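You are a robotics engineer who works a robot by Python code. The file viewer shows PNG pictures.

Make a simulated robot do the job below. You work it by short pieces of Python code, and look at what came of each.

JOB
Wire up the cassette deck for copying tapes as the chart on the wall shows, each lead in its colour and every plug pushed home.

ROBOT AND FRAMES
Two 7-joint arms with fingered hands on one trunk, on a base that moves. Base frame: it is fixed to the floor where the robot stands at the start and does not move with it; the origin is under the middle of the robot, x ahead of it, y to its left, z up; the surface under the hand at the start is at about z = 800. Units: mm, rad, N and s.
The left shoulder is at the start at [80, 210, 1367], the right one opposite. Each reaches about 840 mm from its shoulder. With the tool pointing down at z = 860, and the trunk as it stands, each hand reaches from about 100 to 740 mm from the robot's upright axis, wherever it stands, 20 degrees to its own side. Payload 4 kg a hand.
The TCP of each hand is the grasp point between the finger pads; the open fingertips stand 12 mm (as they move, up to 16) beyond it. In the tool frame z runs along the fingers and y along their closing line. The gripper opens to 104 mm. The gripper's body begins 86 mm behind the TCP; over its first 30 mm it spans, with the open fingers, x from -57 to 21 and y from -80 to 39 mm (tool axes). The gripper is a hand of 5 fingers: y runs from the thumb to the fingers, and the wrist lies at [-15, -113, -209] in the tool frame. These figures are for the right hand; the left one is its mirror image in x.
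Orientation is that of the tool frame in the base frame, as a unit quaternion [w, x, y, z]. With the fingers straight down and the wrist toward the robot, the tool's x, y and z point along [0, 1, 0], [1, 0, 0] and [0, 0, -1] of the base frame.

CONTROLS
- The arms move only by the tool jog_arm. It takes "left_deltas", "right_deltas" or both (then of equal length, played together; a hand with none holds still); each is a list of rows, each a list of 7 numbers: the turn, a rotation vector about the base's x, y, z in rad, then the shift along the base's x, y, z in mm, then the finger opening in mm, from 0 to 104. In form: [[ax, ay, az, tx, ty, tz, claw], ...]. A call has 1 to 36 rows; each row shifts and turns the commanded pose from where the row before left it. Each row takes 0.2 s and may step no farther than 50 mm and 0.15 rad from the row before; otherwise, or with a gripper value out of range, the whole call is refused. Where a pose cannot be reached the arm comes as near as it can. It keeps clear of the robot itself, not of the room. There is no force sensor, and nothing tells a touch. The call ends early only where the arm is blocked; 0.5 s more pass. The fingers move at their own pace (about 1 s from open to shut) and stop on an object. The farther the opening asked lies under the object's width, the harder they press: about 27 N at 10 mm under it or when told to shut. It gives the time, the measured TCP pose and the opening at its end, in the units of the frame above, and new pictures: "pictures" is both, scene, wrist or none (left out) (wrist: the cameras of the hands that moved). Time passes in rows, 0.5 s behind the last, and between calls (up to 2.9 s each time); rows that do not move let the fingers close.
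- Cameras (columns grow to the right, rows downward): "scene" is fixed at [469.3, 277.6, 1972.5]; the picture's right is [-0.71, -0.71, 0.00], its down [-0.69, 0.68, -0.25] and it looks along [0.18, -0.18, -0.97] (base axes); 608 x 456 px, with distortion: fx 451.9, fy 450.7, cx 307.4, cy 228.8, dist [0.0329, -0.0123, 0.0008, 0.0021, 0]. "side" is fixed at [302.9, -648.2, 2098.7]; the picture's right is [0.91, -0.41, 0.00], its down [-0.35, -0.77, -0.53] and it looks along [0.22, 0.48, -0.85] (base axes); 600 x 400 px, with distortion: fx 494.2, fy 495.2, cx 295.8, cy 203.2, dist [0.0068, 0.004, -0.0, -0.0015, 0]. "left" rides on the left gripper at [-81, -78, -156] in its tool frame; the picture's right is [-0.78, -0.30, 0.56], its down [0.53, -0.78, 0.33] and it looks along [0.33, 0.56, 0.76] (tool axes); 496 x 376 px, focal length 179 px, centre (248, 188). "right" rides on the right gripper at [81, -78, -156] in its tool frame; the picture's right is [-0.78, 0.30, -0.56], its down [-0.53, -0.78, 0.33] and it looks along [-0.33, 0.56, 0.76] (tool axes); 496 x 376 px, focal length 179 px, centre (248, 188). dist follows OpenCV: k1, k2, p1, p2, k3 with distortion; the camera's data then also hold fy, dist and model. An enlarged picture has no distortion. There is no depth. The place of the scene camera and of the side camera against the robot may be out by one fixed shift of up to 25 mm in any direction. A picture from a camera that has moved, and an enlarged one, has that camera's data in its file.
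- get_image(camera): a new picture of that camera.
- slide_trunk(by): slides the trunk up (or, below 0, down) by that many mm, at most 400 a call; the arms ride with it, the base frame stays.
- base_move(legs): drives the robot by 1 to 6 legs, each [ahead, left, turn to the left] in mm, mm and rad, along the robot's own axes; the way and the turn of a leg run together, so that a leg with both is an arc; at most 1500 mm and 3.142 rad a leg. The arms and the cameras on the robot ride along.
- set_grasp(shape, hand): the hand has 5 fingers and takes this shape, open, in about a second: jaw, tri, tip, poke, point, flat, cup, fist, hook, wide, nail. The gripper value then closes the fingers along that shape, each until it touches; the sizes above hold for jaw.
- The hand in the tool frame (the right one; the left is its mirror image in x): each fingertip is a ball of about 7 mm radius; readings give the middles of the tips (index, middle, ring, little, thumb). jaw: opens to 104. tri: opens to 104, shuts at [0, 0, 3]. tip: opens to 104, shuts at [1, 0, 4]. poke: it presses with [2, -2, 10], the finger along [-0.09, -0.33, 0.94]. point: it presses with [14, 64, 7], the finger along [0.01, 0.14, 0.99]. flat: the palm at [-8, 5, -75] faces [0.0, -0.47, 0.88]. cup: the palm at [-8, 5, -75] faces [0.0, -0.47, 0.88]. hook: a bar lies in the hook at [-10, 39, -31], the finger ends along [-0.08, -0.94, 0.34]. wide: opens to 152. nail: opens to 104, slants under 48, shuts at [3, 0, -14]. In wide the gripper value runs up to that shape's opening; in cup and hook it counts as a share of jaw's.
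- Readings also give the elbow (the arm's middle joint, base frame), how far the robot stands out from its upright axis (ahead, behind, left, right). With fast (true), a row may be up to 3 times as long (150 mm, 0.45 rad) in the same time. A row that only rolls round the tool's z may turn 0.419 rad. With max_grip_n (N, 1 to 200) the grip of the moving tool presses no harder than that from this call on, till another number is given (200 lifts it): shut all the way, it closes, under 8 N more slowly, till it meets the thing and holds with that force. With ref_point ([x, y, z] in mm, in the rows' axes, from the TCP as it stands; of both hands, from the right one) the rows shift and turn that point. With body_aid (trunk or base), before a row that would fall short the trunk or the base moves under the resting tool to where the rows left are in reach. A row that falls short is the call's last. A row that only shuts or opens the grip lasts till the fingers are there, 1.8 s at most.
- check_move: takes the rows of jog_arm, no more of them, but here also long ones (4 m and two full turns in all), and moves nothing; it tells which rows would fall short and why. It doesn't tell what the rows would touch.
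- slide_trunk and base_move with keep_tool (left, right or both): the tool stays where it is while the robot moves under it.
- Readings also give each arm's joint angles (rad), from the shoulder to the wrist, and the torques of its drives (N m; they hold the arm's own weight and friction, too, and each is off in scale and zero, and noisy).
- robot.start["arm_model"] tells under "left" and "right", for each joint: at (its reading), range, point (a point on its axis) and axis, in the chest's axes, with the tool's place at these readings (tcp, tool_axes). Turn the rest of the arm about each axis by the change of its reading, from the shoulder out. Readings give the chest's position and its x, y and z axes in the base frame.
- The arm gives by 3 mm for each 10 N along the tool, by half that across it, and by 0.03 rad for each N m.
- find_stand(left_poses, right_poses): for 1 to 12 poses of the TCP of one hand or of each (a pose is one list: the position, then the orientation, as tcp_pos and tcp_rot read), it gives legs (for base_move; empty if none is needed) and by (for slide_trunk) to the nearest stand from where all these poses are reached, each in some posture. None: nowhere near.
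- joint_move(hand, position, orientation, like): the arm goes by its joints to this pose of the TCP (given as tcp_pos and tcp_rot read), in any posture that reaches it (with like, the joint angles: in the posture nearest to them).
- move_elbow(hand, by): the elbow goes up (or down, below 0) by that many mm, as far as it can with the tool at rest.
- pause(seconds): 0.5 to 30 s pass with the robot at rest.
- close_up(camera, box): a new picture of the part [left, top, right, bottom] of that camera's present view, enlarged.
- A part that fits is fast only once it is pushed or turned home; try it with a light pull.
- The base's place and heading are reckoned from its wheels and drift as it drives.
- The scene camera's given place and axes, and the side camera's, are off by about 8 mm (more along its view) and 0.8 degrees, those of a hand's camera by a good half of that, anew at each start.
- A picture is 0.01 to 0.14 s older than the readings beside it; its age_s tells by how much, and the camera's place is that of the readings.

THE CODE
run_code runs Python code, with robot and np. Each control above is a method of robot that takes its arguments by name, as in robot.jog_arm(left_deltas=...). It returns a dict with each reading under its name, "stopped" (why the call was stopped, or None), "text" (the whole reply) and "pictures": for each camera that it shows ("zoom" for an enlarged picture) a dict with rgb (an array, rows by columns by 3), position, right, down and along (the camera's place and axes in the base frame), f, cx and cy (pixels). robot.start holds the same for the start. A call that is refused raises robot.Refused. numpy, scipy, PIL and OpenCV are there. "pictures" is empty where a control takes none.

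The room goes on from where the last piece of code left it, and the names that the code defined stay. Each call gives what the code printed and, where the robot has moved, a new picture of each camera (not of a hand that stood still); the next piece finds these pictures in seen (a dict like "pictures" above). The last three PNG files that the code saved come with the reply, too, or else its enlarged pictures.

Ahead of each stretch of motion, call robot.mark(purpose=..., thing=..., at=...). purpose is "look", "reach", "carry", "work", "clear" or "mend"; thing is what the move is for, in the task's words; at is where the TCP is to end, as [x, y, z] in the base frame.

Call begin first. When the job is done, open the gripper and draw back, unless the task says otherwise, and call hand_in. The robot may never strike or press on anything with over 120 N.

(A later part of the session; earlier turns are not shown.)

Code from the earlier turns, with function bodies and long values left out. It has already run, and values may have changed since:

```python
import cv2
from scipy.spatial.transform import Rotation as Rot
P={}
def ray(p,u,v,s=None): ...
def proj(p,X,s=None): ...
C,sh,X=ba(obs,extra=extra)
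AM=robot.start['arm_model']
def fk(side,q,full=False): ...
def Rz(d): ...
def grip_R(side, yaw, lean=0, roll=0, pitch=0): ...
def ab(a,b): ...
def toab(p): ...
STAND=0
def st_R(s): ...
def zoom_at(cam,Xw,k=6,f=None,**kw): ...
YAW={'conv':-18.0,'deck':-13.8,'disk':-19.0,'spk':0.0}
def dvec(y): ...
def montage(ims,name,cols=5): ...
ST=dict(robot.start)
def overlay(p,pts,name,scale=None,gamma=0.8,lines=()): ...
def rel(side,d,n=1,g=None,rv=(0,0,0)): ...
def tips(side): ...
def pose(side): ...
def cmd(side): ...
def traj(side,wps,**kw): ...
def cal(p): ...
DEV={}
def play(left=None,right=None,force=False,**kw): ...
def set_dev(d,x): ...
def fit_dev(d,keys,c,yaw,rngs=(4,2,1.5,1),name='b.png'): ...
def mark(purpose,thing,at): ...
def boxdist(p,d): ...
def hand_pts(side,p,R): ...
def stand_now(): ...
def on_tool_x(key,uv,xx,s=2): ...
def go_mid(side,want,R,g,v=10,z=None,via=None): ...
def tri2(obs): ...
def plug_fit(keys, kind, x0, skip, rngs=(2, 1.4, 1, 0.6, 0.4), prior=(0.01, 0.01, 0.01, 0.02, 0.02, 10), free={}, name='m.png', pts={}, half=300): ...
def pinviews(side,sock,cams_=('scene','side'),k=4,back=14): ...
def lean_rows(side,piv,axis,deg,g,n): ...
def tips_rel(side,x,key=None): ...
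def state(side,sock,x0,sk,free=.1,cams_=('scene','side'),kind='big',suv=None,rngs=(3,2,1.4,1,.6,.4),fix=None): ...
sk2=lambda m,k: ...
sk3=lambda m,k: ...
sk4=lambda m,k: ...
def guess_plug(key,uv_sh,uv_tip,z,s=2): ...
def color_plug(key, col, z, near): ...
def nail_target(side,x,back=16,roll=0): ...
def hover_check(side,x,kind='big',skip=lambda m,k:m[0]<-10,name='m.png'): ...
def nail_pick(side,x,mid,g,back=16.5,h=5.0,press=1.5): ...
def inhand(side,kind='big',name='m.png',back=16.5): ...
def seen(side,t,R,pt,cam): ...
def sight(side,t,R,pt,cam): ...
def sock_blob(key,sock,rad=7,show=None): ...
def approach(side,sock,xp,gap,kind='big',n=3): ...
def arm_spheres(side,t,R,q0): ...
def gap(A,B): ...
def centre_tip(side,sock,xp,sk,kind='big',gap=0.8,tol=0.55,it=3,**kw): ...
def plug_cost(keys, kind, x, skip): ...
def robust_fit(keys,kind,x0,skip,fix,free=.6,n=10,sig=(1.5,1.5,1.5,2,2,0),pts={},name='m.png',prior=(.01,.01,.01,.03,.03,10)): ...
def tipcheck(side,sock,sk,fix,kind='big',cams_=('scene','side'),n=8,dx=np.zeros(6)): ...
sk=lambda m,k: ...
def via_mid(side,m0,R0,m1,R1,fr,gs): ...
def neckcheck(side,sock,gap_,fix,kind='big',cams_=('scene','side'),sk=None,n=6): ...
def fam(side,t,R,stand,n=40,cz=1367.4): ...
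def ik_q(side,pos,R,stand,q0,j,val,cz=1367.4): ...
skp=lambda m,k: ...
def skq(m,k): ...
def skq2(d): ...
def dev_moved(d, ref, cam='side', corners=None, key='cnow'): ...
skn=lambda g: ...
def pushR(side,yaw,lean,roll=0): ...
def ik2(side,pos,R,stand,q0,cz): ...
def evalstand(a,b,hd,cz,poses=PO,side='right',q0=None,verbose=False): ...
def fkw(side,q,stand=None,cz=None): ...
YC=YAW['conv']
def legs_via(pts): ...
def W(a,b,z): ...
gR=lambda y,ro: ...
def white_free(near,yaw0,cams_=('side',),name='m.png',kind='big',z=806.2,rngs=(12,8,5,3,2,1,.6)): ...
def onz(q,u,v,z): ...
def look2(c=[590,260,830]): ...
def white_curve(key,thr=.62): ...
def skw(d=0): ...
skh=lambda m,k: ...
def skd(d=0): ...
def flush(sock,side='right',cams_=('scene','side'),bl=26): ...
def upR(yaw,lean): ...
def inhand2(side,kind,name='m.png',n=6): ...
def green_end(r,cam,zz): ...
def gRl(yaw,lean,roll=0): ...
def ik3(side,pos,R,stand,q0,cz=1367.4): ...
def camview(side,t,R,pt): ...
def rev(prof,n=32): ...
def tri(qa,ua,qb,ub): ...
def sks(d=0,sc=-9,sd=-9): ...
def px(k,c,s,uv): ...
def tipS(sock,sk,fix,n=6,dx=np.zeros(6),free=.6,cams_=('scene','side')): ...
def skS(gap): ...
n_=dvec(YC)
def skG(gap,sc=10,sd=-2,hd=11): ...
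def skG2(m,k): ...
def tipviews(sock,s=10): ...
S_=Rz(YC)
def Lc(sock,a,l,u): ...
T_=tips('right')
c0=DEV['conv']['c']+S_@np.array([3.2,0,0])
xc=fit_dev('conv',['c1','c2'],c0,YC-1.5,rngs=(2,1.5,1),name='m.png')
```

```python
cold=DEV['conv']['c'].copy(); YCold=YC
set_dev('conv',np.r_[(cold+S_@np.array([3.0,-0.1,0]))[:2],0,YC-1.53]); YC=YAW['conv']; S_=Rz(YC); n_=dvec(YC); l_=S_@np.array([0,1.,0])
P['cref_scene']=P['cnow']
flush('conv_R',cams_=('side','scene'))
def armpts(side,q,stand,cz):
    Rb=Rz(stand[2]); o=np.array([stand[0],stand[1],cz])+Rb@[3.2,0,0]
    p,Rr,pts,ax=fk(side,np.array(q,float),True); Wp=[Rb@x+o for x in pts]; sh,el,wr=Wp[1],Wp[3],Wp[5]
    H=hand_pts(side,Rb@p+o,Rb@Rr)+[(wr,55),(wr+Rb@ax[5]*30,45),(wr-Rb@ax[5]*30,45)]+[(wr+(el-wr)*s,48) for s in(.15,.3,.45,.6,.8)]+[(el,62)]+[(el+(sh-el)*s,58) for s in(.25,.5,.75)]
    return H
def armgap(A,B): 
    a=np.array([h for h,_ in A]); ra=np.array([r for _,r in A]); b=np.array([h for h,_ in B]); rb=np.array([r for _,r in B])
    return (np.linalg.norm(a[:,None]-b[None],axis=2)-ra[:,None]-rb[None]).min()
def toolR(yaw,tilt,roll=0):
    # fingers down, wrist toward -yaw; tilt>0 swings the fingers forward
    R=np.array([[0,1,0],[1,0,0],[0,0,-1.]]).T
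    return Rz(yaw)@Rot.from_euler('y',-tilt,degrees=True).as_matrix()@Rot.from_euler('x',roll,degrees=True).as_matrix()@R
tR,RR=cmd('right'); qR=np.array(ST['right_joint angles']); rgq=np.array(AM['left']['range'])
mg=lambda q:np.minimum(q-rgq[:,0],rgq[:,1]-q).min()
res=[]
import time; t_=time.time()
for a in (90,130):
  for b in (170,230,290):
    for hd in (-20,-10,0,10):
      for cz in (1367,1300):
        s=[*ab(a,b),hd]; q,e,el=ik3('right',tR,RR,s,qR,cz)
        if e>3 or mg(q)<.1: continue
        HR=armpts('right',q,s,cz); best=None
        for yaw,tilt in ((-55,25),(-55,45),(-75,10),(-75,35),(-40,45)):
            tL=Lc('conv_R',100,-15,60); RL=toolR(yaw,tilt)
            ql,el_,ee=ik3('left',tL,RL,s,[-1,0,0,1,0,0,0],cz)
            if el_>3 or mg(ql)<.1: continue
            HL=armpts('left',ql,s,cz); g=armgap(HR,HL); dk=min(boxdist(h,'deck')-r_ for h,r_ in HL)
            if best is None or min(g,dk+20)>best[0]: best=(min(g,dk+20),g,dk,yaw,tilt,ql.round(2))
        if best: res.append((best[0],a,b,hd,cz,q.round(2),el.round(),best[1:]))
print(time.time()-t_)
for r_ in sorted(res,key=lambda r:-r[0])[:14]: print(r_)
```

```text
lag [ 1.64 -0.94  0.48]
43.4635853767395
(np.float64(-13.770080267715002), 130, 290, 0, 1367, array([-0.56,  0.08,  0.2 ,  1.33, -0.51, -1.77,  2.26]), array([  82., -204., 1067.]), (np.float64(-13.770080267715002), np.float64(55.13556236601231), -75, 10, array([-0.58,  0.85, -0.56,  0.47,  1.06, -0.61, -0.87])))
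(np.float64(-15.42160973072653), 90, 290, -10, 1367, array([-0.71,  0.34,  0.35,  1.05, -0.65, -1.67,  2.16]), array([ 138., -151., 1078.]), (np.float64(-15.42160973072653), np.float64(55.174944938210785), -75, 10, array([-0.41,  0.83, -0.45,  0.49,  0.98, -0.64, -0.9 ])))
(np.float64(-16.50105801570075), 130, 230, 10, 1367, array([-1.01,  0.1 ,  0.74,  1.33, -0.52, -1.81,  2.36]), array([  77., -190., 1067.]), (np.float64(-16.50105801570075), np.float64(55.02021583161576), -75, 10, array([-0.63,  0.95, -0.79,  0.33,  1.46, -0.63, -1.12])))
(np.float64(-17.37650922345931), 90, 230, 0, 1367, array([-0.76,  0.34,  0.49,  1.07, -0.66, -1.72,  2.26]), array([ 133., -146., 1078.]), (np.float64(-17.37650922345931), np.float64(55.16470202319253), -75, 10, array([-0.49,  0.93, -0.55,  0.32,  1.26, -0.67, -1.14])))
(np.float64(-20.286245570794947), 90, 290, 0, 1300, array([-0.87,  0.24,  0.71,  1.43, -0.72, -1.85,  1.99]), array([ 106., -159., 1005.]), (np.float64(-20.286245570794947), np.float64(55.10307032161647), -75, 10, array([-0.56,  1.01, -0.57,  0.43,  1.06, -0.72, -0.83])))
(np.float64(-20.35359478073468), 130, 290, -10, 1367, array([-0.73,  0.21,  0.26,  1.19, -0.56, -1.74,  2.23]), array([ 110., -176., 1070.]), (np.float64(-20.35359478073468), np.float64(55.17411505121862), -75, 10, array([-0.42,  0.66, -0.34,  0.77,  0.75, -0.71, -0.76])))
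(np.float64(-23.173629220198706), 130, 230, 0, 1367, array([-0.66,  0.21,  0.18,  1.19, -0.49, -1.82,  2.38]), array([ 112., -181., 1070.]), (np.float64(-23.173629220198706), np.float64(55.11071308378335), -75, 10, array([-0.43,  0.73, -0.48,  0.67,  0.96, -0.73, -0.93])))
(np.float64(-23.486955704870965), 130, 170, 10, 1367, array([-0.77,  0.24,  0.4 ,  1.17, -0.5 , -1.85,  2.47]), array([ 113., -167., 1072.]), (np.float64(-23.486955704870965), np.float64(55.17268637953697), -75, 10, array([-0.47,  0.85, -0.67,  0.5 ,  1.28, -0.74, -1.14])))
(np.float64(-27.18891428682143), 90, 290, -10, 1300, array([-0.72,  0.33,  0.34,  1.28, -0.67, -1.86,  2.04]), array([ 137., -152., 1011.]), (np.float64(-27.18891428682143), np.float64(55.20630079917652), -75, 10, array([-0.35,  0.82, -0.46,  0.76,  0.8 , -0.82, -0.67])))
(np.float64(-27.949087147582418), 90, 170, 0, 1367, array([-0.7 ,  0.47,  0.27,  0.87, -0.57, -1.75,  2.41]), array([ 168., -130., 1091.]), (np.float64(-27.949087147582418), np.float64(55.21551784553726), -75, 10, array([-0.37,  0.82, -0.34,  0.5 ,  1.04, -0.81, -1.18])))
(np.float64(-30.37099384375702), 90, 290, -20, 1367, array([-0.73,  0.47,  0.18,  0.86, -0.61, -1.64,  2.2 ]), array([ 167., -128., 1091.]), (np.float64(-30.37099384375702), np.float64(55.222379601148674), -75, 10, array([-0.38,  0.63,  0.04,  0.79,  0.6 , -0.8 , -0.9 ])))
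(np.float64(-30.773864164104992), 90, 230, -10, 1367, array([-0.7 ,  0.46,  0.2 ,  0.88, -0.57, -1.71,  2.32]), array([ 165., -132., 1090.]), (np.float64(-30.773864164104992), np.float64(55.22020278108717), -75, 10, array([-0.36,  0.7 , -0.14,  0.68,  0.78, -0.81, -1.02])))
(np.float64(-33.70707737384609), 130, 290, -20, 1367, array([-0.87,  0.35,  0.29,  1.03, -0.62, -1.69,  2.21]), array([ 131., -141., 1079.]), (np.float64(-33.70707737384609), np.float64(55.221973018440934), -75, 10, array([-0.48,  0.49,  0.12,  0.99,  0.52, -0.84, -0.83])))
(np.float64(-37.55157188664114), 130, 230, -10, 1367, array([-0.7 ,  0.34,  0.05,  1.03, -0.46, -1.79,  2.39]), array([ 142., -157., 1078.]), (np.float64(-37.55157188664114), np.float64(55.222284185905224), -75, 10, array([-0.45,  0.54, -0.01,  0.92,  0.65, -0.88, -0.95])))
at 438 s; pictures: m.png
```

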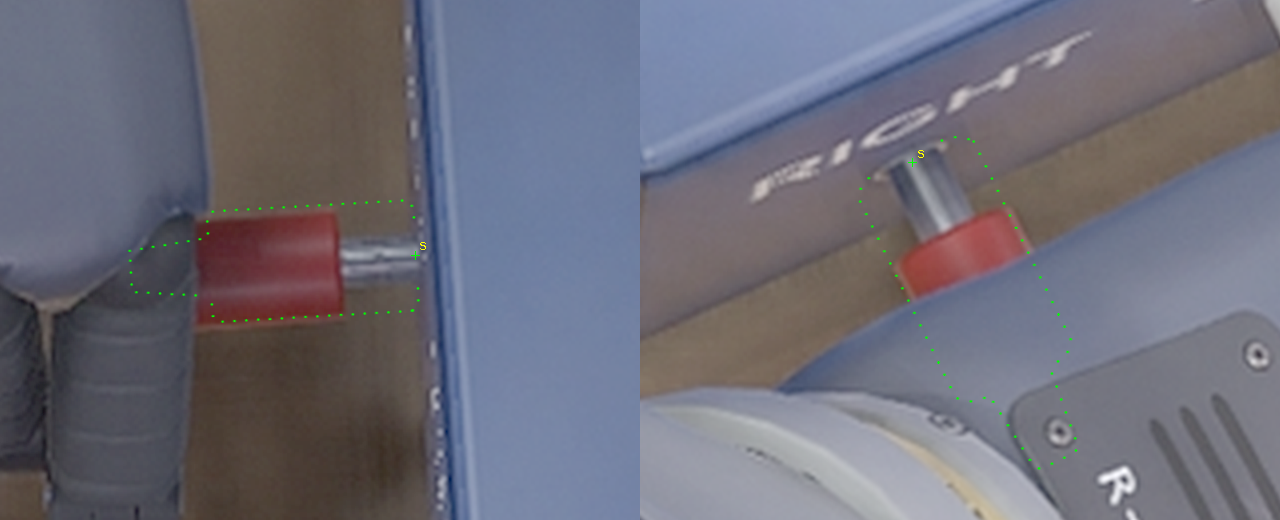

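```python
s=stand_now(); cz=1367.4; qL=np.array(ST['left_joint angles']); print(qL, np.array(ST['left_fingertips']), np.array(ST['right_fingertips']))
tL0,RL0=cmd('left'); print(tL0,toab(tL0),RL0.round(2))
def tcpL(a,l,u,R,mid=np.array([-1.5,0,-14.])): return Lc('conv_R',a,l,u)-R@mid
def track(side,wps,q,s,cz,n=8):
    out=[]
    for (p0,R0),(p1,R1) in zip(wps[:-1],wps[1:]):
        rv=Rot.from_matrix(R1@R0.T).as_rotvec()
        for u in np.linspace(0,1,n+1)[1:]:
            q,e,el=ik3(side,p0+(p1-p0)*u,Rot.from_rotvec(rv*u).as_matrix()@R0,s,q,cz); out.append((q,e,el))
    return out
for lean in (40,50,60):
  for roll in (0,-10):
    RL=grip_R('right',YC,lean,roll)
    o=track('left',[(tL0,RL0),(tcpL(-50,0,45,RL),RL),(tcpL(-30,0,0,RL),RL)],qL,s,cz,n=5)
    HL=armpts('left',o[-1][0],s,cz)
    print(lean,roll,o[-1][0].round(2),'e %.1f'%max(x[1] for x in o),'mg %.2f'%min(mg(x[0]) for x in o),o[-1][2].round(),{d:round(min(boxdist(h,d)-r_ for h,r_ in HL)) for d in('conv','deck')},'low',round(min(h[2]-r_ for h,r_ in HL)))
    for yaw,tilt in ((-40,0),(-20,0),(0,0),(0,15)):
        if roll: continue
        RT=toolR(yaw,tilt); tT=Lc('conv_R',65,-25,48)
        oR=track('right',[(tR,RR),(tT,RT)],qR,s,cz,n=4); HR=armpts('right',oR[-1][0],s,cz)
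        print('    R',yaw,tilt,oR[-1][0].round(2),'e %.1f'%oR[-1][1],oR[-1][2].round(),'gap %.0f'%armgap(HL,HR))
```

```text
[ 0.09 -0.97  0.01  2.35  0.01 -1.14  0.  ] [[ -1.3  23.2 -13.9]
 [  8.7  -2.9 -47.3]
 [ 25.3  -7.4 -54.9]
 [ 36.8  -8.1 -62.2]
 [ -2.1 -23.  -15.2]] [[  4.8   4.9 -13. ]
 [ -7.8  -2.6 -58.9]
 [-24.4  -4.9 -64.5]
 [-37.   -6.1 -70.4]
 [  0.8  -9.9 -14.7]]
[159.44 361.99 937.97] [ 63.73 390.38] [[-0.4   0.84 -0.37]
 [ 0.92  0.36 -0.16]
 [-0.   -0.4  -0.92]]
40 0 [-0.43  0.63 -0.75  0.58  1.52 -0.59 -2.36] e 0.0 mg 0.33 [ 235.  154. 1116.] {'conv': 6, 'deck': 111} low 833
    R -40 0 [-0.15  0.18  0.19  1.42 -0.58 -1.25  1.05] e 0.0 [ 115. -201. 1069.] gap 31
    R -20 0 [ 0.16  0.1  -0.06  1.5  -0.36 -1.07  0.64] e 0.0 [  91. -213. 1067.] gap 35
    R 0 0 [ 0.55  0.08 -0.34  1.53 -0.04 -0.96  0.11] e 0.0 [  82. -219. 1067.] gap 38
    R 0 15 [-0.58 -0.13  0.71  1.57 -0.17 -0.58  0.32] e 0.0 [  28. -229. 1072.] gap 25
40 -10 [-0.48  0.64 -0.57  0.43  1.76 -0.73 -2.64] e 0.0 mg 0.33 [ 233.  143. 1118.] {'conv': 7, 'deck': 109} low 830
50 0 [-0.5   0.51 -0.48  0.62  1.55 -0.55 -2.71] e 0.0 mg 0.29 [ 200.  156. 1098.] {'conv': 16, 'deck': 112} low 833
    R -40 0 [-0.15  0.18  0.19  1.42 -0.58 -1.25  1.05] e 0.0 [ 115. -201. 1069.] gap 43
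    R -20 0 [ 0.16  0.1  -0.06  1.5  -0.36 -1.07  0.64] e 0.0 [  91. -213. 1067.] gap 40
    R 0 0 [ 0.55  0.08 -0.34  1.53 -0.04 -0.96  0.11] e 0.0 [  82. -219. 1067.] gap 44
    R 0 15 [-0.58 -0.13  0.71  1.57 -0.17 -0.58  0.32] e 0.0 [  28. -229. 1072.] gap 30
50 -10 [-0.56  0.54 -0.26  0.47  1.73 -0.72 -2.93] e 0.1 mg 0.07 [ 200.  142. 1101.] {'conv': 17, 'deck': 112} low 830
60 0 [-0.63  0.43 -0.17  0.66  1.57 -0.56 -3.  ] e 9.2 mg 0.00 [ 169.  150. 1087.] {'conv': 23, 'deck': 113} low 829
    R -40 0 [-0.15  0.18  0.19  1.42 -0.58 -1.25  1.05] e 0.0 [ 115. -201. 1069.] gap 47
    R -20 0 [ 0.16  0.1  -0.06  1.5  -0.36 -1.07  0.64] e 0.0 [  91. -213. 1067.] gap 45
    R 0 0 [ 0.55  0.08 -0.34  1.53 -0.04 -0.96  0.11] e 0.0 [  82. -219. 1067.] gap 48
    R 0 15 [-0.58 -0.13  0.71  1.57 -0.17 -0.58  0.32] e 0.0 [  28. -229. 1072.] gap 34
60 -10 [-0.69  0.45  0.05  0.61  1.57 -0.71 -3.  ] e 19.9 mg 0.00 [ 166.  139. 1089.] {'conv': 24, 'deck': 115} low 829
at 438 s; pictures: none, as the robot has not moved
```

```python
RLp=grip_R('right',YC,47,-2); hovL=tcpL(-36,0,42,RLp)
RT=toolR(-30,0); topR=Lc('conv_R',62,-22,55)
p1=tR+S_@np.array([-4,0,0])
Rm=lambda A,B,u:Rot.from_rotvec(Rot.from_matrix(B@A.T).as_rotvec()*u).as_matrix()@A
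rowsR=rel('right',S_@np.array([-4,0,0]),1,g=18)+rel('right',[0,0,0],1,g=18)
rowsR+=traj('right',[(p1+np.array([0,0,35.]),RR,18),(np.r_[(p1+S_@np.array([4,-4,0]))[:2],905],Rm(RR,RT,.12),14),(Lc('conv_R',30,-18,72),Rm(RR,RT,.7),6),(topR,RT,0)],start=(p1,RR),v=30,w=.14)
mid=np.r_[ab(330,320),945.]
rowsL=traj('left',[(mid,Rm(RL0,RLp,.55),24),(hovL+S_@np.array([-45,22,22]),Rm(RL0,RLp,.95),21),(hovL,RLp,20)],v=34,w=.13)
print(len(rowsR),len(rowsL))
def pad(rows,n,front=0,g0=None): return [[0.]*6+[g0]]*front+rows+[[0.]*6+[rows[-1][6]]]*(n-front-len(rows))
def simrows(side,rows,q):
    t,R=cmd(side); Q=st_R(STAND); out=[]
    for r_ in rows:
        t=t+Q@np.array(r_[3:6]); R=Rot.from_rotvec(Q@np.array(r_[:3])).as_matrix()@R
        q,e,el=ik3(side,t,R,s,q,cz); out.append((q,e,armpts(side,q,s,cz),t))
    return out
fr=3; n=max(len(rowsR),len(rowsL)+fr); A=pad(rowsR,n); B=pad(rowsL,n,fr,30.)
oR=simrows('right',A,qR); oL=simrows('left',B,qL)
for i in range(n):
    print(i,'gap %.0f'%armgap(oR[i][2],oL[i][2]),'e %.1f %.1f'%(oR[i][1],oL[i][1]),'R conv %.0f deck %.0f'%tuple(min(boxdist(h,d)-r_ for h,r_ in oR[i][2]) for d in('conv','deck')),'L conv %.0f deck %.0f'%tuple(min(boxdist(h,d)-r_ for h,r_ in oL[i][2]) for d in('conv','deck')),'Llow %.0f'%min(h[2]-r_ for h,r_ in oL[i][2]),oL[i][0].round(2))
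print(robot.check_move(left_deltas=B,right_deltas=A)['text'][:900])
```

```text
15 22
0 gap 178 e 0.0 0.0 R conv 31 deck 51 L conv 500 deck 510 Llow 935 [ 0.21 -0.97  0.    2.34  0.03 -1.14 -0.12]
1 gap 188 e 0.0 0.0 R conv 31 deck 51 L conv 500 deck 510 Llow 935 [ 0.22 -0.97  0.    2.34  0.03 -1.14 -0.12]
2 gap 188 e 0.0 0.0 R conv 31 deck 60 L conv 500 deck 510 Llow 935 [ 0.22 -0.97  0.    2.34  0.03 -1.14 -0.12]
3 gap 180 e 0.0 0.0 R conv 33 deck 81 L conv 492 deck 501 Llow 936 [ 0.09 -0.96  0.    2.34  0.01 -1.13 -0.03]
4 gap 169 e 0.0 0.0 R conv 37 deck 115 L conv 471 deck 482 Llow 938 [-0.13 -0.92 -0.    2.34 -0.03 -1.11  0.11]
5 gap 165 e 0.0 0.0 R conv 37 deck 120 L conv 445 deck 459 Llow 941 [-0.32 -0.86 -0.    2.32 -0.07 -1.1   0.19]
6 gap 166 e 0.0 0.0 R conv 31 deck 119 L conv 419 deck 437 Llow 943 [-0.43 -0.8  -0.    2.3  -0.1  -1.09  0.2 ]
7 gap 166 e 0.0 0.0 R conv 27 deck 116 L conv 394 deck 413 Llow 945 [-0.5  -0.74 -0.    2.27 -0.11 -1.07  0.15]
8 gap 165 e 0.0 0.0 R conv 27 deck 111 L conv 370 deck 392 Llow 947 [-0.55 -0.68 -0.    2.24 -0.11 -1.04  0.08]
9 gap 164 e 0.0 0.0 R conv 28 deck 107 L conv 346 deck 371 Llow 948 [-0.58 -0.61 -0.01  2.21 -0.09 -1.01 -0.02]
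10 gap 163 e 0.0 0.0 R conv 28 deck 105 L conv 324 deck 349 Llow 949 [-0.6  -0.56 -0.    2.17 -0.06 -0.97 -0.14]
11 gap 164 e 0.0 0.0 R conv 26 deck 105 L conv 302 deck 326 Llow 949 [-0.61 -0.5  -0.    2.12 -0.01 -0.94 -0.27]
12 gap 160 e 0.0 0.0 R conv 20 deck 105 L conv 282 deck 304 Llow 949 [-0.62 -0.44 -0.    2.08  0.05 -0.9  -0.41]
13 gap 151 e 0.0 0.0 R conv 14 deck 105 L conv 262 deck 284 Llow 948 [-0.62 -0.38  0.    2.02  0.12 -0.87 -0.56]
14 gap 138 e 0.0 0.0 R conv 11 deck 106 L conv 240 deck 265 Llow 947 [-0.62 -0.32  0.01  1.97  0.2  -0.85 -0.73]
15 gap 123 e 0.0 0.0 R conv 11 deck 106 L conv 218 deck 247 Llow 945 [-0.62 -0.26  0.01  1.9   0.29 -0.82 -0.9 ]
16 gap 104 e 0.0 0.0 R conv 11 deck 106 L conv 197 deck 229 Llow 940 [-0.62 -0.2   0.01  1.83  0.38 -0.8  -1.08]
17 gap 85 e 0.0 0.0 R conv 11 deck 106 L conv 175 deck 213 Llow 935 [-0.64 -0.14  0.01  1.74  0.48 -0.78 -1.26]
18 gap 69 e 0.0 0.0 R conv 11 deck 106 L conv 153 deck 196 Llow 927 [-0.65 -0.07  0.02  1.65  0.58 -0.77 -1.45]
19 gap 56 e 0.0 0.0 R conv 11 deck 106 L conv 131 deck 181 Llow 919 [-0.6   0.   -0.04  1.54  0.68 -0.77 -1.65]
20 gap 48 e 0.0 0.0 R conv 11 deck 106 L conv 109 deck 167 Llow 910 [-0.35  0.09 -0.33  1.42  0.79 -0.76 -1.82]
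21 gap 45 e 0.0 0.0 R conv 11 deck 106 L conv 85 deck 155 Llow 901 [-0.2   0.21 -0.57  1.28  0.94 -0.72 -1.96]
22 gap 40 e 0.0 0.0 R conv 11 deck 106 L conv 60 deck 136 Llow 891 [-0.15  0.35 -0.77  1.11  1.14 -0.64 -2.09]
23 gap 25 e 0.0 0.0 R conv 11 deck 106 L conv 37 deck 121 Llow 879 [-0.16  0.51 -0.99  0.94  1.42 -0.53 -2.22]
24 gap 22 e 0.0 0.0 R conv 11 deck 106 L conv 28 deck 116 Llow 874 [-0.22  0.55 -0.97  0.85  1.53 -0.53 -2.32]
every row is in reach
left fingertips at the last pose, as now bent (base frame): [[558.0, 17.0, 884.0], [551.0, 48.0, 914.0], [557.0, 51.0, 931.0], [561.0, 52.0, 944.0], [573.0, 60.0, 883.0]]
right fingertips at the last pose, as now bent (base frame): [[657.0, -12.0, 909.0], [644.0, -20.0, 955.0], [634.0, -33.0, 961.0], [627.0, -43.0, 966.0], [642.0, -8.0, 911.0]]
at 438 s; pictures: scene, side
```

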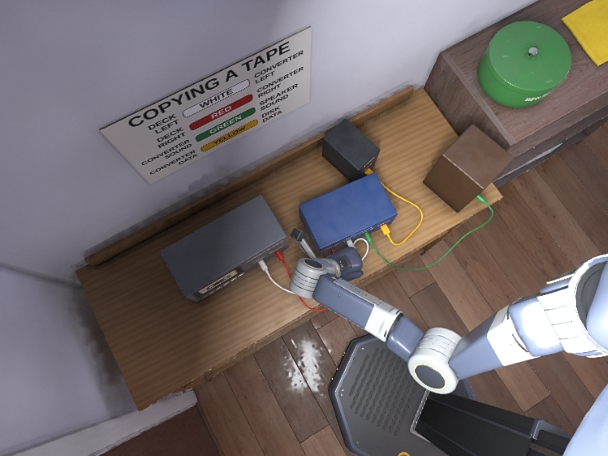

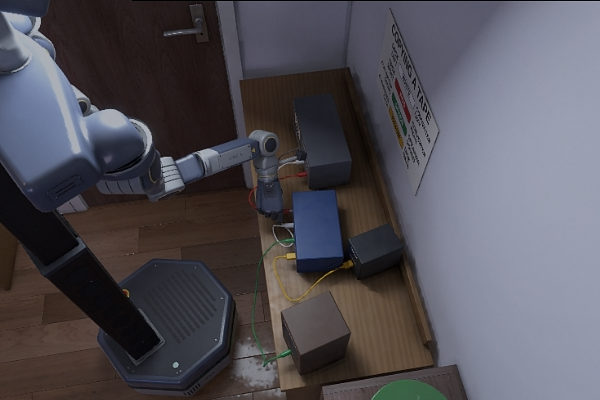

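```python
camp={'scene':cal(P['c1'])['position'],'side':cal(P['c2'])['position']}
def losgap(H,p,c):
    d=(c-p)/np.linalg.norm(c-p); return min(np.linalg.norm(np.cross(h-p,d))-r_ for h,r_ in H if (h-p)@d>0)
HLh=oL[-1][2]; qf,_,_=ik3('left',tcpL(-31,0,0,RLp),RLp,s,oL[-1][0],cz); HLf=armpts('left',qf,s,cz); print(qf)
pp=Lc('conv_R',-8,0,0); print('left blocks',[round(losgap(HLf,pp,c)) for c in camp.values()])
for a,l in ((62,-22),(85,-25),(85,-45),(100,-30)):
    for yaw in (-30,-10,10):
        RT=toolR(yaw,0); tT=Lc('conv_R',a,l,42); q,e,el=ik3('right',tT,RT,s,oR[-1][0],cz); HR=armpts('right',q,s,cz)
        print(a,l,yaw,'e %.1f'%e,'gap %.0f %.0f'%(armgap(HLh,HR),armgap(HLf,HR)),[round(losgap(HR,pp,c)) for c in camp.values()],'disk %.0f'%min(boxdist(h,'disk')-r_ for h,r_ in HR))
```

```text
[-0.47  0.54 -0.55  0.6   1.59 -0.58 -2.64]
left blocks [16, 6]
62 -22 -30 e 0.0 gap 14 33 [-8, 30] disk 88
62 -22 -10 e 0.0 gap 15 34 [-7, 20] disk 84
62 -22 10 e 0.0 gap 26 40 [-5, -20] disk 88
85 -25 -30 e 0.0 gap 34 52 [-13, 42] disk 71
85 -25 -10 e 0.0 gap 36 53 [10, 13] disk 70
85 -25 10 e 0.0 gap 42 60 [3, -18] disk 78
85 -45 -30 e 0.0 gap 36 54 [6, 26] disk 56
85 -45 -10 e 0.0 gap 42 59 [9, -6] disk 53
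85 -45 10 e 0.0 gap 41 68 [20, -29] disk 59
100 -30 -30 e 0.0 gap 48 65 [-4, 44] disk 59
100 -30 -10 e 0.0 gap 51 67 [24, 10] disk 61
100 -30 10 e 0.0 gap 50 75 [17, -11] disk 68
at 438 s; pictures: none, as the robot has not moved
```

```python
RT=toolR(-15,0); topR=Lc('conv_R',95,-30,55)
rowsR=rel('right',S_@np.array([-4,0,0]),1,g=18)+rel('right',[0,0,0],1,g=18)
rowsR+=traj('right',[(p1+np.array([0,0,35.]),RR,18),(np.r_[(p1+S_@np.array([4,-4,0]))[:2],905],Rm(RR,RT,.12),14),(Lc('conv_R',55,-22,74),Rm(RR,RT,.7),6),(topR,RT,0)],start=(p1,RR),v=30,w=.14)
fr=2; n=max(len(rowsR),len(rowsL)+fr); A=pad(rowsR,n); B=pad(rowsL,n,fr,30.)
oR=simrows('right',A,qR); oL=simrows('left',B,qL)
print([round(armgap(oR[i][2],oL[i][2])) for i in range(n)],[round(min(boxdist(h,'conv')-r_ for h,r_ in oR[i][2])) for i in range(n)])
mark('mend','steady the converter and reach the red plug',topR)
r=play(left=B,right=A)
for sd in('left','right'): print(sd,[ (Rz(-YC)@(tips(sd)[i]-X['conv_R'])).round(2) for i in (0,4)])
zoom_at('side',X['conv_R']-30*n_,k=6,key='a1'); zoom_at('left',X['conv_R']-20*n_,k=2.5,key='a2'); zoom_at('scene',X['conv_R']-30*n_,k=5,key='a3')
pts={'R':X['conv_R'],'i':tips('left')[0],'t':tips('left')[4],'b':Lc('conv_R',-36,0,0)}
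montage([overlay(P[k],pts,None,scale=1.5,gamma=.6) for k in('a1','a2','a3')],'m2.png',2)
```

```text
[178, 188, 182, 169, 157, 156, 159, 160, 159, 159, 158, 154, 147, 142, 137, 130, 120, 111, 100, 89, 79, 73, 56, 49] [31, 31, 31, 33, 36, 38, 32, 27, 28, 29, 30, 30, 30, 26, 20, 14, 11, 11, 11, 11, 11, 11, 11, 11]
left at [567.07  37.57 874.96] err [ 0.41 -0.4   0.59] [-3.  3.  2.] w 21.9 q [-0.61  0.44 -0.16  0.86  1.12 -0.73 -2.39]
right at [668.71 -32.26 894.72] err [ 0.16 -0.69 -1.1 ] [-2.  0. -1.] w 0.3 q [-0.59  0.27  1.    1.47 -0.35 -0.98  0.21]
left [array([-35.55, -17.79,  42.06]), array([-36.98,  18.01,  41.42])]
right [array([ 99.4 , -25.66,  67.22]), array([ 88.87, -29.05,  67.32])]
at 444 s; pictures: scene, right, left, side, m2.png
```

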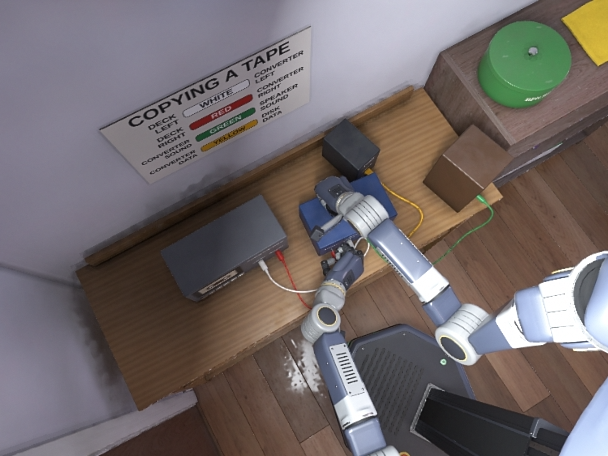

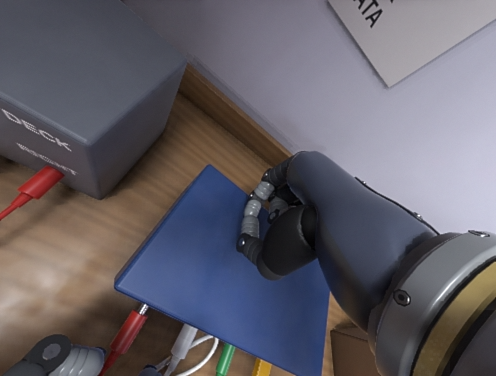

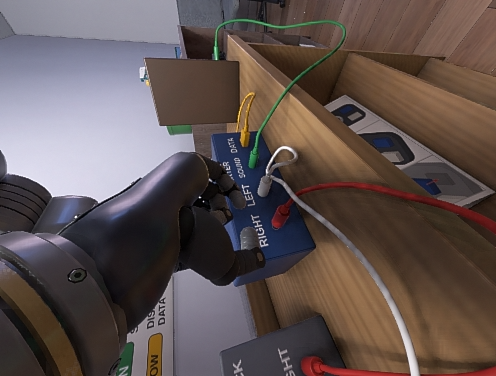

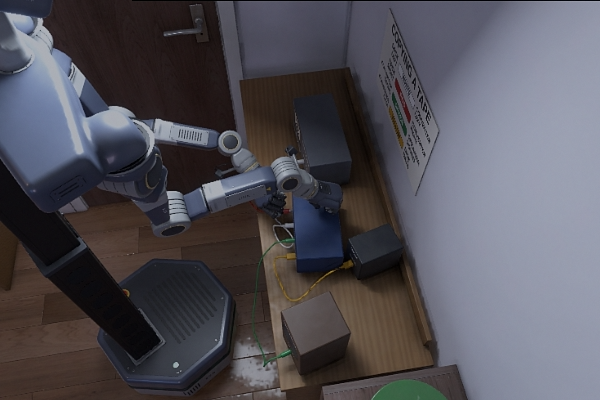

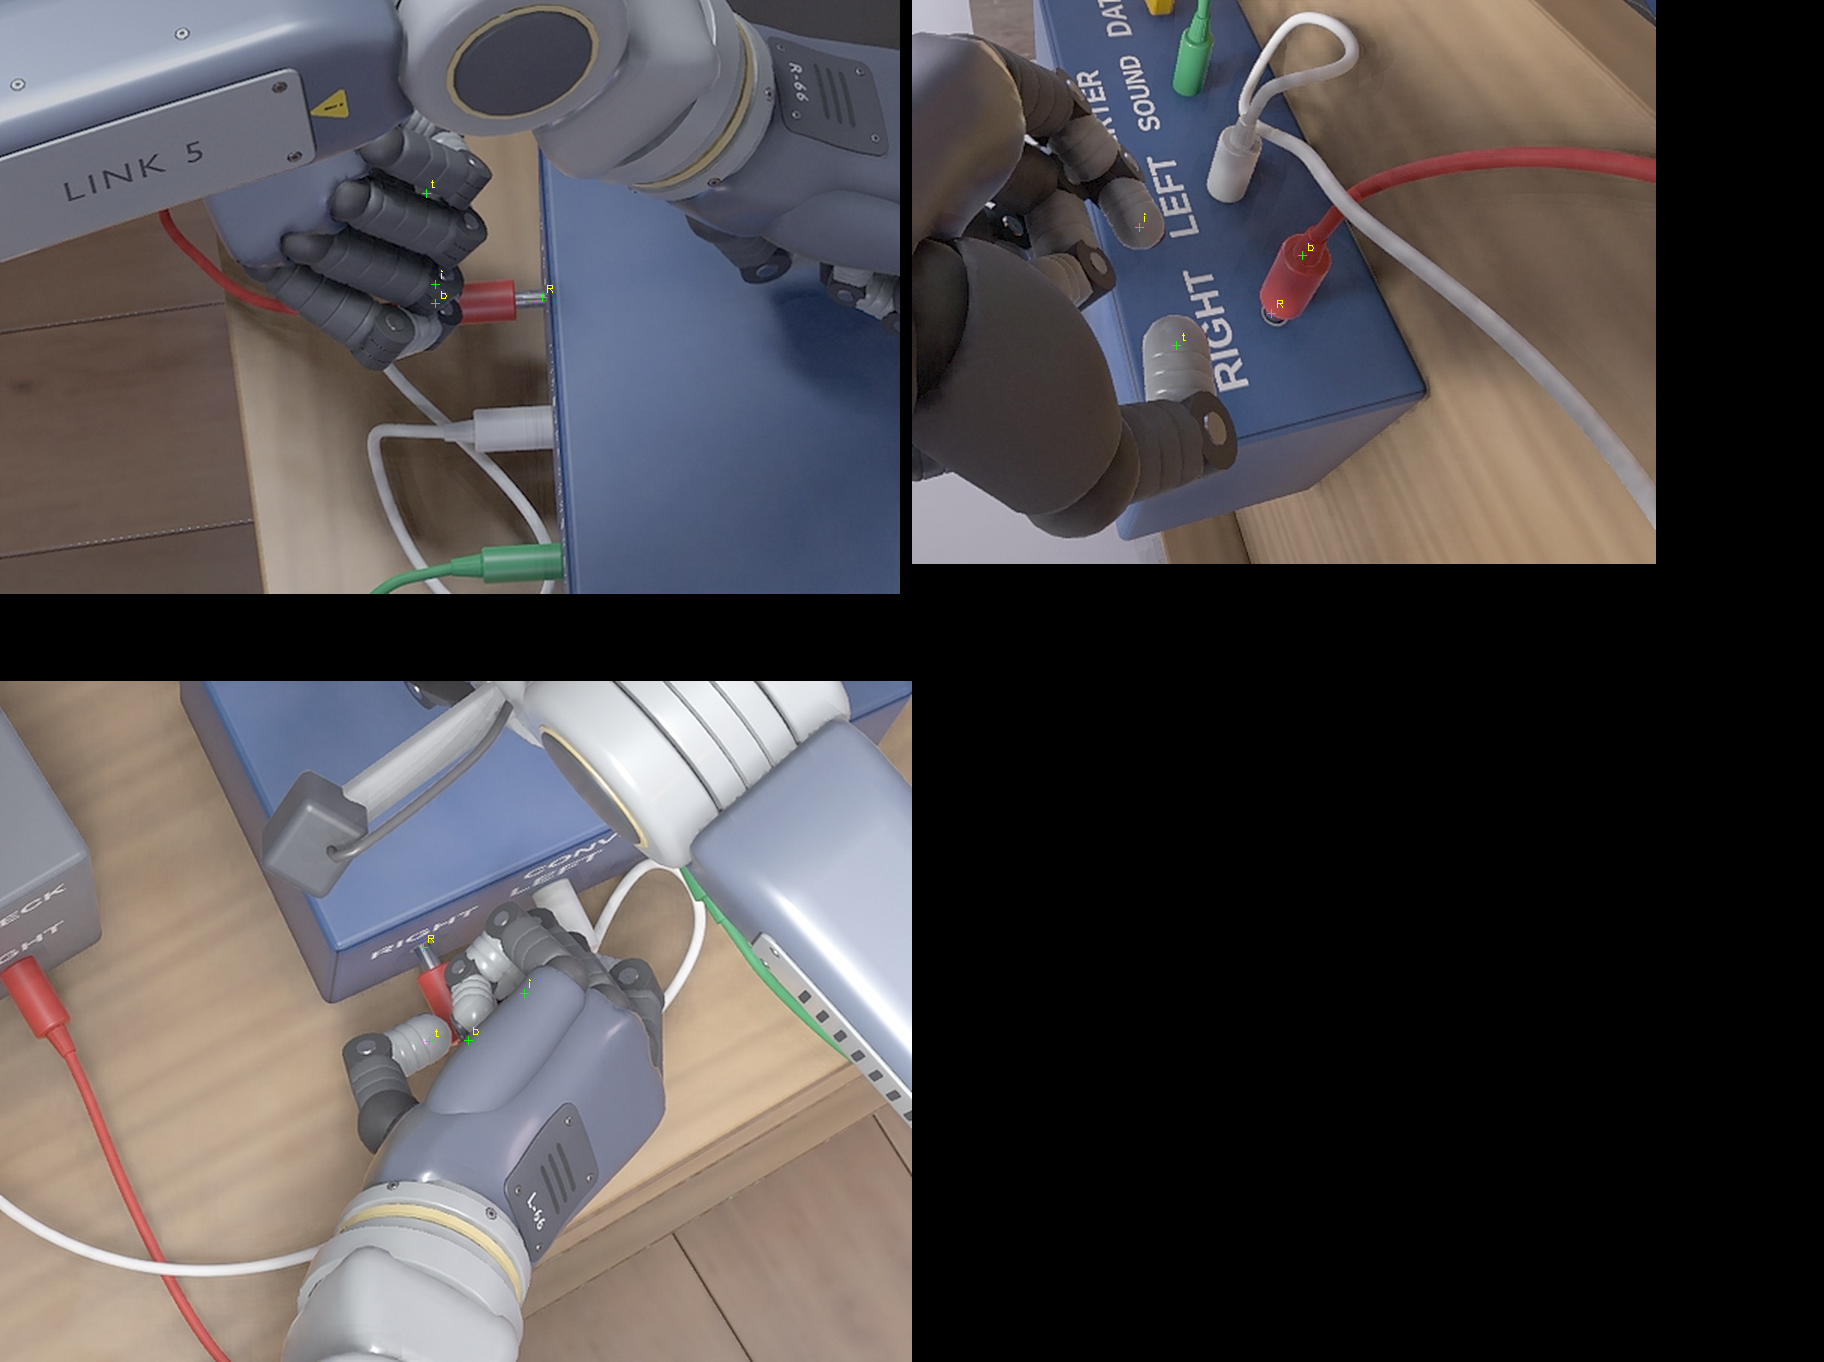

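```python
xr=neckcheck('left','conv_R',10,np.zeros(3),kind='big',cams_=('side','scene'),sk=lambda m,k:(m[0]>0 or m[0]<-36) if k=='v_left' else ((m[0]>8 or m[0]<-14) if k=='v_side' else (m[0]>6 or m[0]<-12)))
fxl=P['v_left']['fix'].copy(); print(Rz(-YC)@fxl)
qs=cal(P['a1']); P['a2']['fix']=fxl; qh=cal(P['a2'])
poly=np.array([(350,130),(385,155),(415,185),(440,212),(480,245),(540,290)],float)
pp_=np.concatenate([np.linspace(poly[i],poly[i+1],30) for i in range(len(poly)-1)])
for uv in [(390,372),(410,393),(430,412)]:
    a,d=ray(qs,*uv,1.5); zs=np.linspace(800,870,281); pts_=np.array([a+d*(z-a[2])/d[2] for z in zs]); pr=proj(qh,pts_,1.5)
    dist=np.linalg.norm(pr[:,None]-pp_[None],axis=2).min(1); j=dist.argmin(); print(uv,(Rz(-YC)@(pts_[j]-X['conv_R'])).round(1),dist[j].round(1))
```

```text
edge strength [18.93 18.83 13.14]
v_left fix [ 2.38 -2.38 -0.04]
  v_left 130 med|e| 0.03;  v_side 98 med|e| 0.02;  v_scene 66 med|e| 0.05;
fit [581.5   32.57 840.83 -19.36   1.12  -0.  ]
tip vs socket (along,left,up) [-8.95 -0.2   0.01] yaw err 1.0 pitch 1.1 roll -0.0
index [-23.05 -18.58  42.47] thumb [-23.86  17.24  41.84] mid [-23.46  -0.67  42.16]
lag [-0.02 -0.08  0.33] w 21.9
[ 3.06 -1.4  -0.04]
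(390, 372) [-52.3 -27.3   2.9] 0.1
(410, 393) [-46.  -35.    1.4] 0.2
(430, 412) [-39.7 -41.1  -1.3] 0.4
at 444 s; pictures: m.png
```

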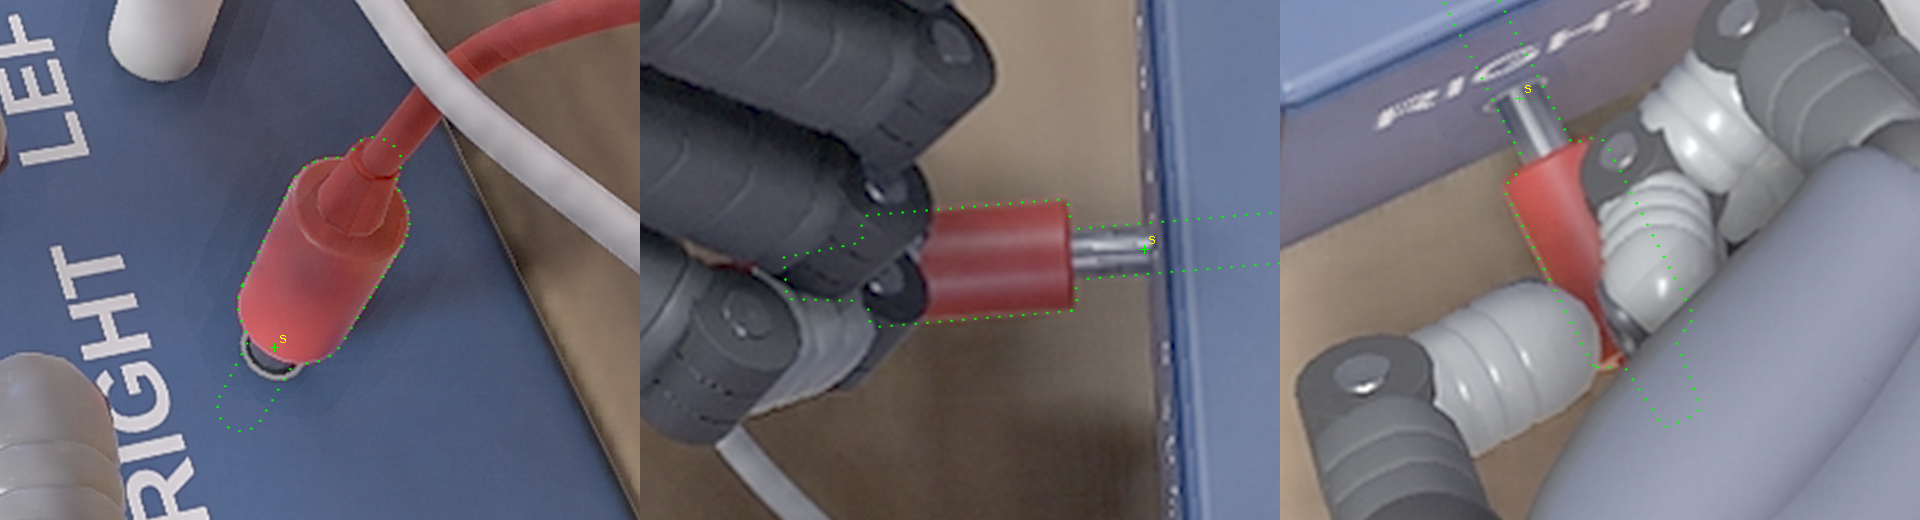

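```python
dL=[(1,0.7,-15),(1,0.3,-14),(-1,0,-9),(-5,0,-3.5),(-7,0,-0.3)]; gs=[20,20,19,17,17]
dR=[(0,0,-5),(0,0,-4),(0,0,-3),(0,0,-2.5),(0,0,-2)]
mark('reach','neck of the red plug, with the converter steadied',cmd('left')[0]+S_@np.sum(dL,0))
B=sum([rel('left',S_@np.array(a,float),1,g=g) for a,g in zip(dL,gs)],[]); A=sum([rel('right',S_@np.array(a,float),1,g=0) for a in dR],[])
r=play(left=B,right=A)
print('right lag',Rz(-YC)@(cmd('right')[0]-pose('right')[0]),[ (Rz(-YC)@(tips('right')[i]-X['conv_R'])).round(2) for i in (0,4)])
xr=neckcheck('left','conv_R',9,fxl,kind='big',cams_=('side','scene'),sk=lambda m,k:(m[0]>0 or m[0]<-36) if k=='v_left' else ((m[0]>8 or m[0]<-8) if k=='v_side' else (m[0]>6 or m[0]<-12)))
print(Rz(-YC)@P['v_left']['fix'],[ (Rz(-YC)@(tips('left')[i]-X['conv_R'])).round(2) for i in (0,4)])
```

```text
left at [556.32  41.99 832.94] err [-0.5  -0.63  0.19] [-1.  0.  1.] w 16.1 q [-0.64  0.44 -0.12  0.71  1.26 -0.67 -2.6 ]
right at [670.15 -32.45 881.95] err [ 1.55 -0.66  2.96] [ 1. -7. -2.] w 0.3 q [-0.59  0.26  0.99  1.42 -0.35 -0.93  0.23]
right lag [-1.3  -0.48 -1.83] [array([ 99.31, -25.11,  55.81]), array([ 89.8 , -27.79,  57.44])]
edge strength [13.24 19.74 18.74]
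v_left fix [-2.71  1.62  0.77]
  v_left 87 med|e| 0.04;  v_side 73 med|e| 0.02;  v_scene 79 med|e| 0.06;
fit [581.54  32.71 840.63 -19.65   1.38   0.  ]
tip vs socket (along,left,up) [-8.96 -0.05 -0.19] yaw err 0.7 pitch 1.4 roll 0.0
index [-41.57 -13.79   1.37] thumb [-42.26  17.55   1.43] mid [-41.91   1.88   1.4 ]
lag [0.08 0.3  0.13] w 16.1
[-3.1   0.57  0.77] [array([-47.27, -14.94,  -0.6 ]), array([-48.35,  16.39,  -0.56])]
at 445 s; pictures: scene, right, left, side, m.png
```

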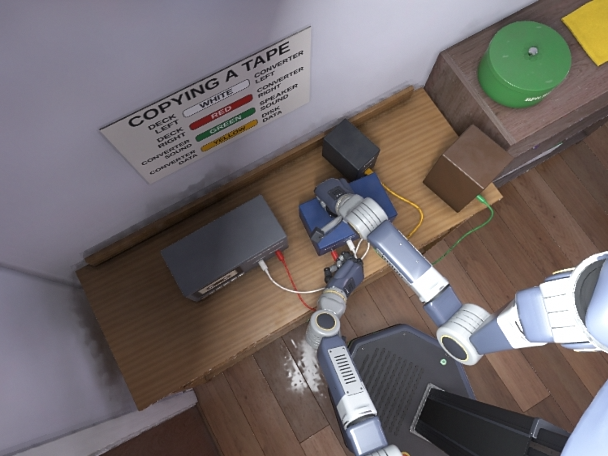

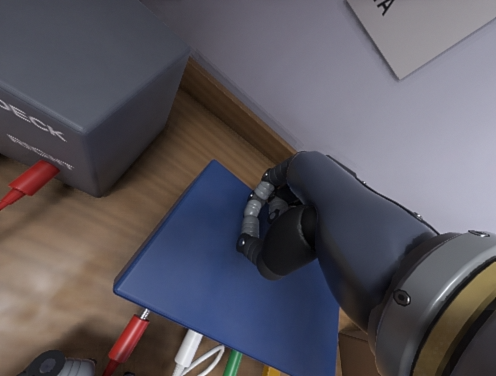

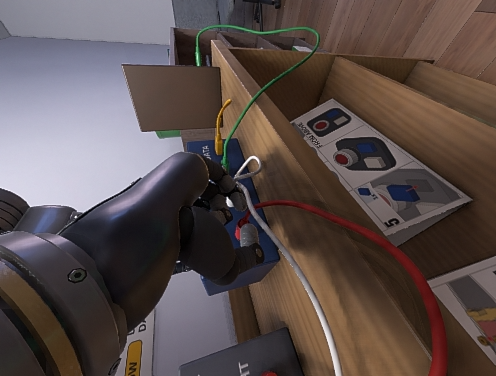

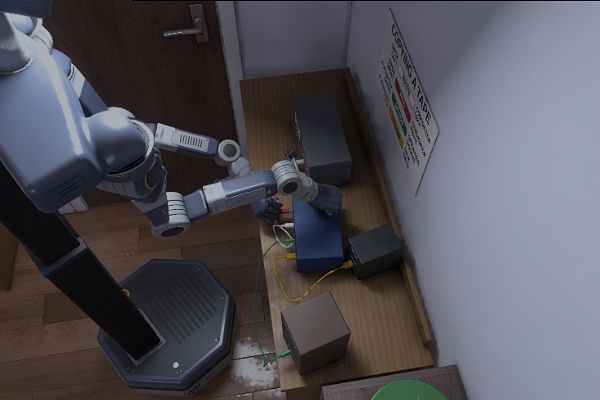

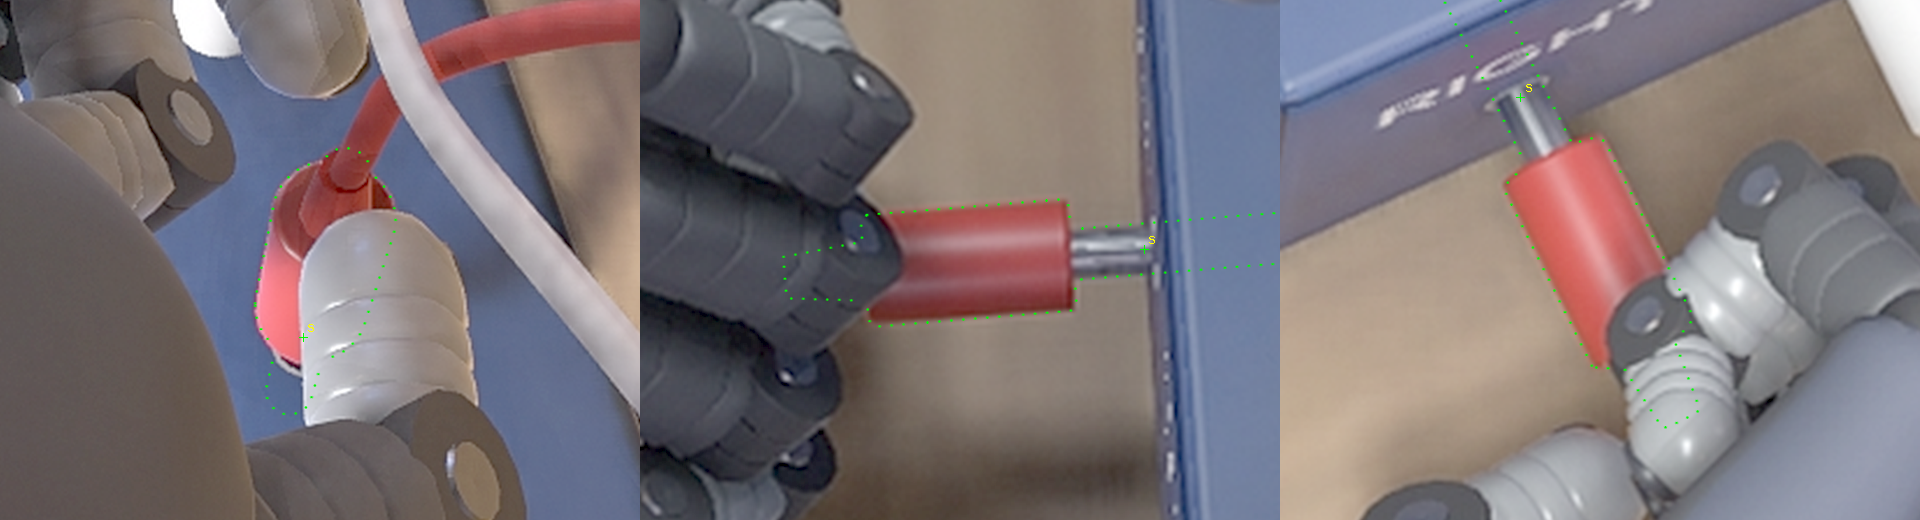

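```python
T_=tips('left'); ims=[]
zoom_at('scene',Lc('conv_R',-40,5,0),k=6,key='b1'); zoom_at('side',Lc('conv_R',-40,0,0),k=6,key='b2')
for k in ('b1','b2'):
    q=cal(P[k]); s_=4; im=overlay(P[k],{},None,scale=s_,gamma=.55)
    for i in range(5):
        c=proj(q,T_[i],s_); rr_=np.linalg.norm(proj(q,T_[i]+7*q['right'],s_)-c); cv2.circle(im,tuple(np.round(c*16).astype(int)),int(rr_*16),(0,255,0),1,cv2.LINE_AA,4)
    c=proj(q,Lc('conv_R',-40,0,0),s_).astype(int); ims.append(im[max(c[1]-350,0):c[1]+350,max(c[0]-400,0):c[0]+400]); print(k,(proj(q,T_[4]+n_,s_)-proj(q,T_[4],s_)),(proj(q,T_[4]+l_,s_)-proj(q,T_[4],s_)))
montage(ims,'m.png',2)
```

```text
b1 [-4.03 -8.31] [-8.34  3.85]
b2 [ 7.86 -0.44] [-0.34 -6.7 ]
at 445 s; pictures: m.png
```

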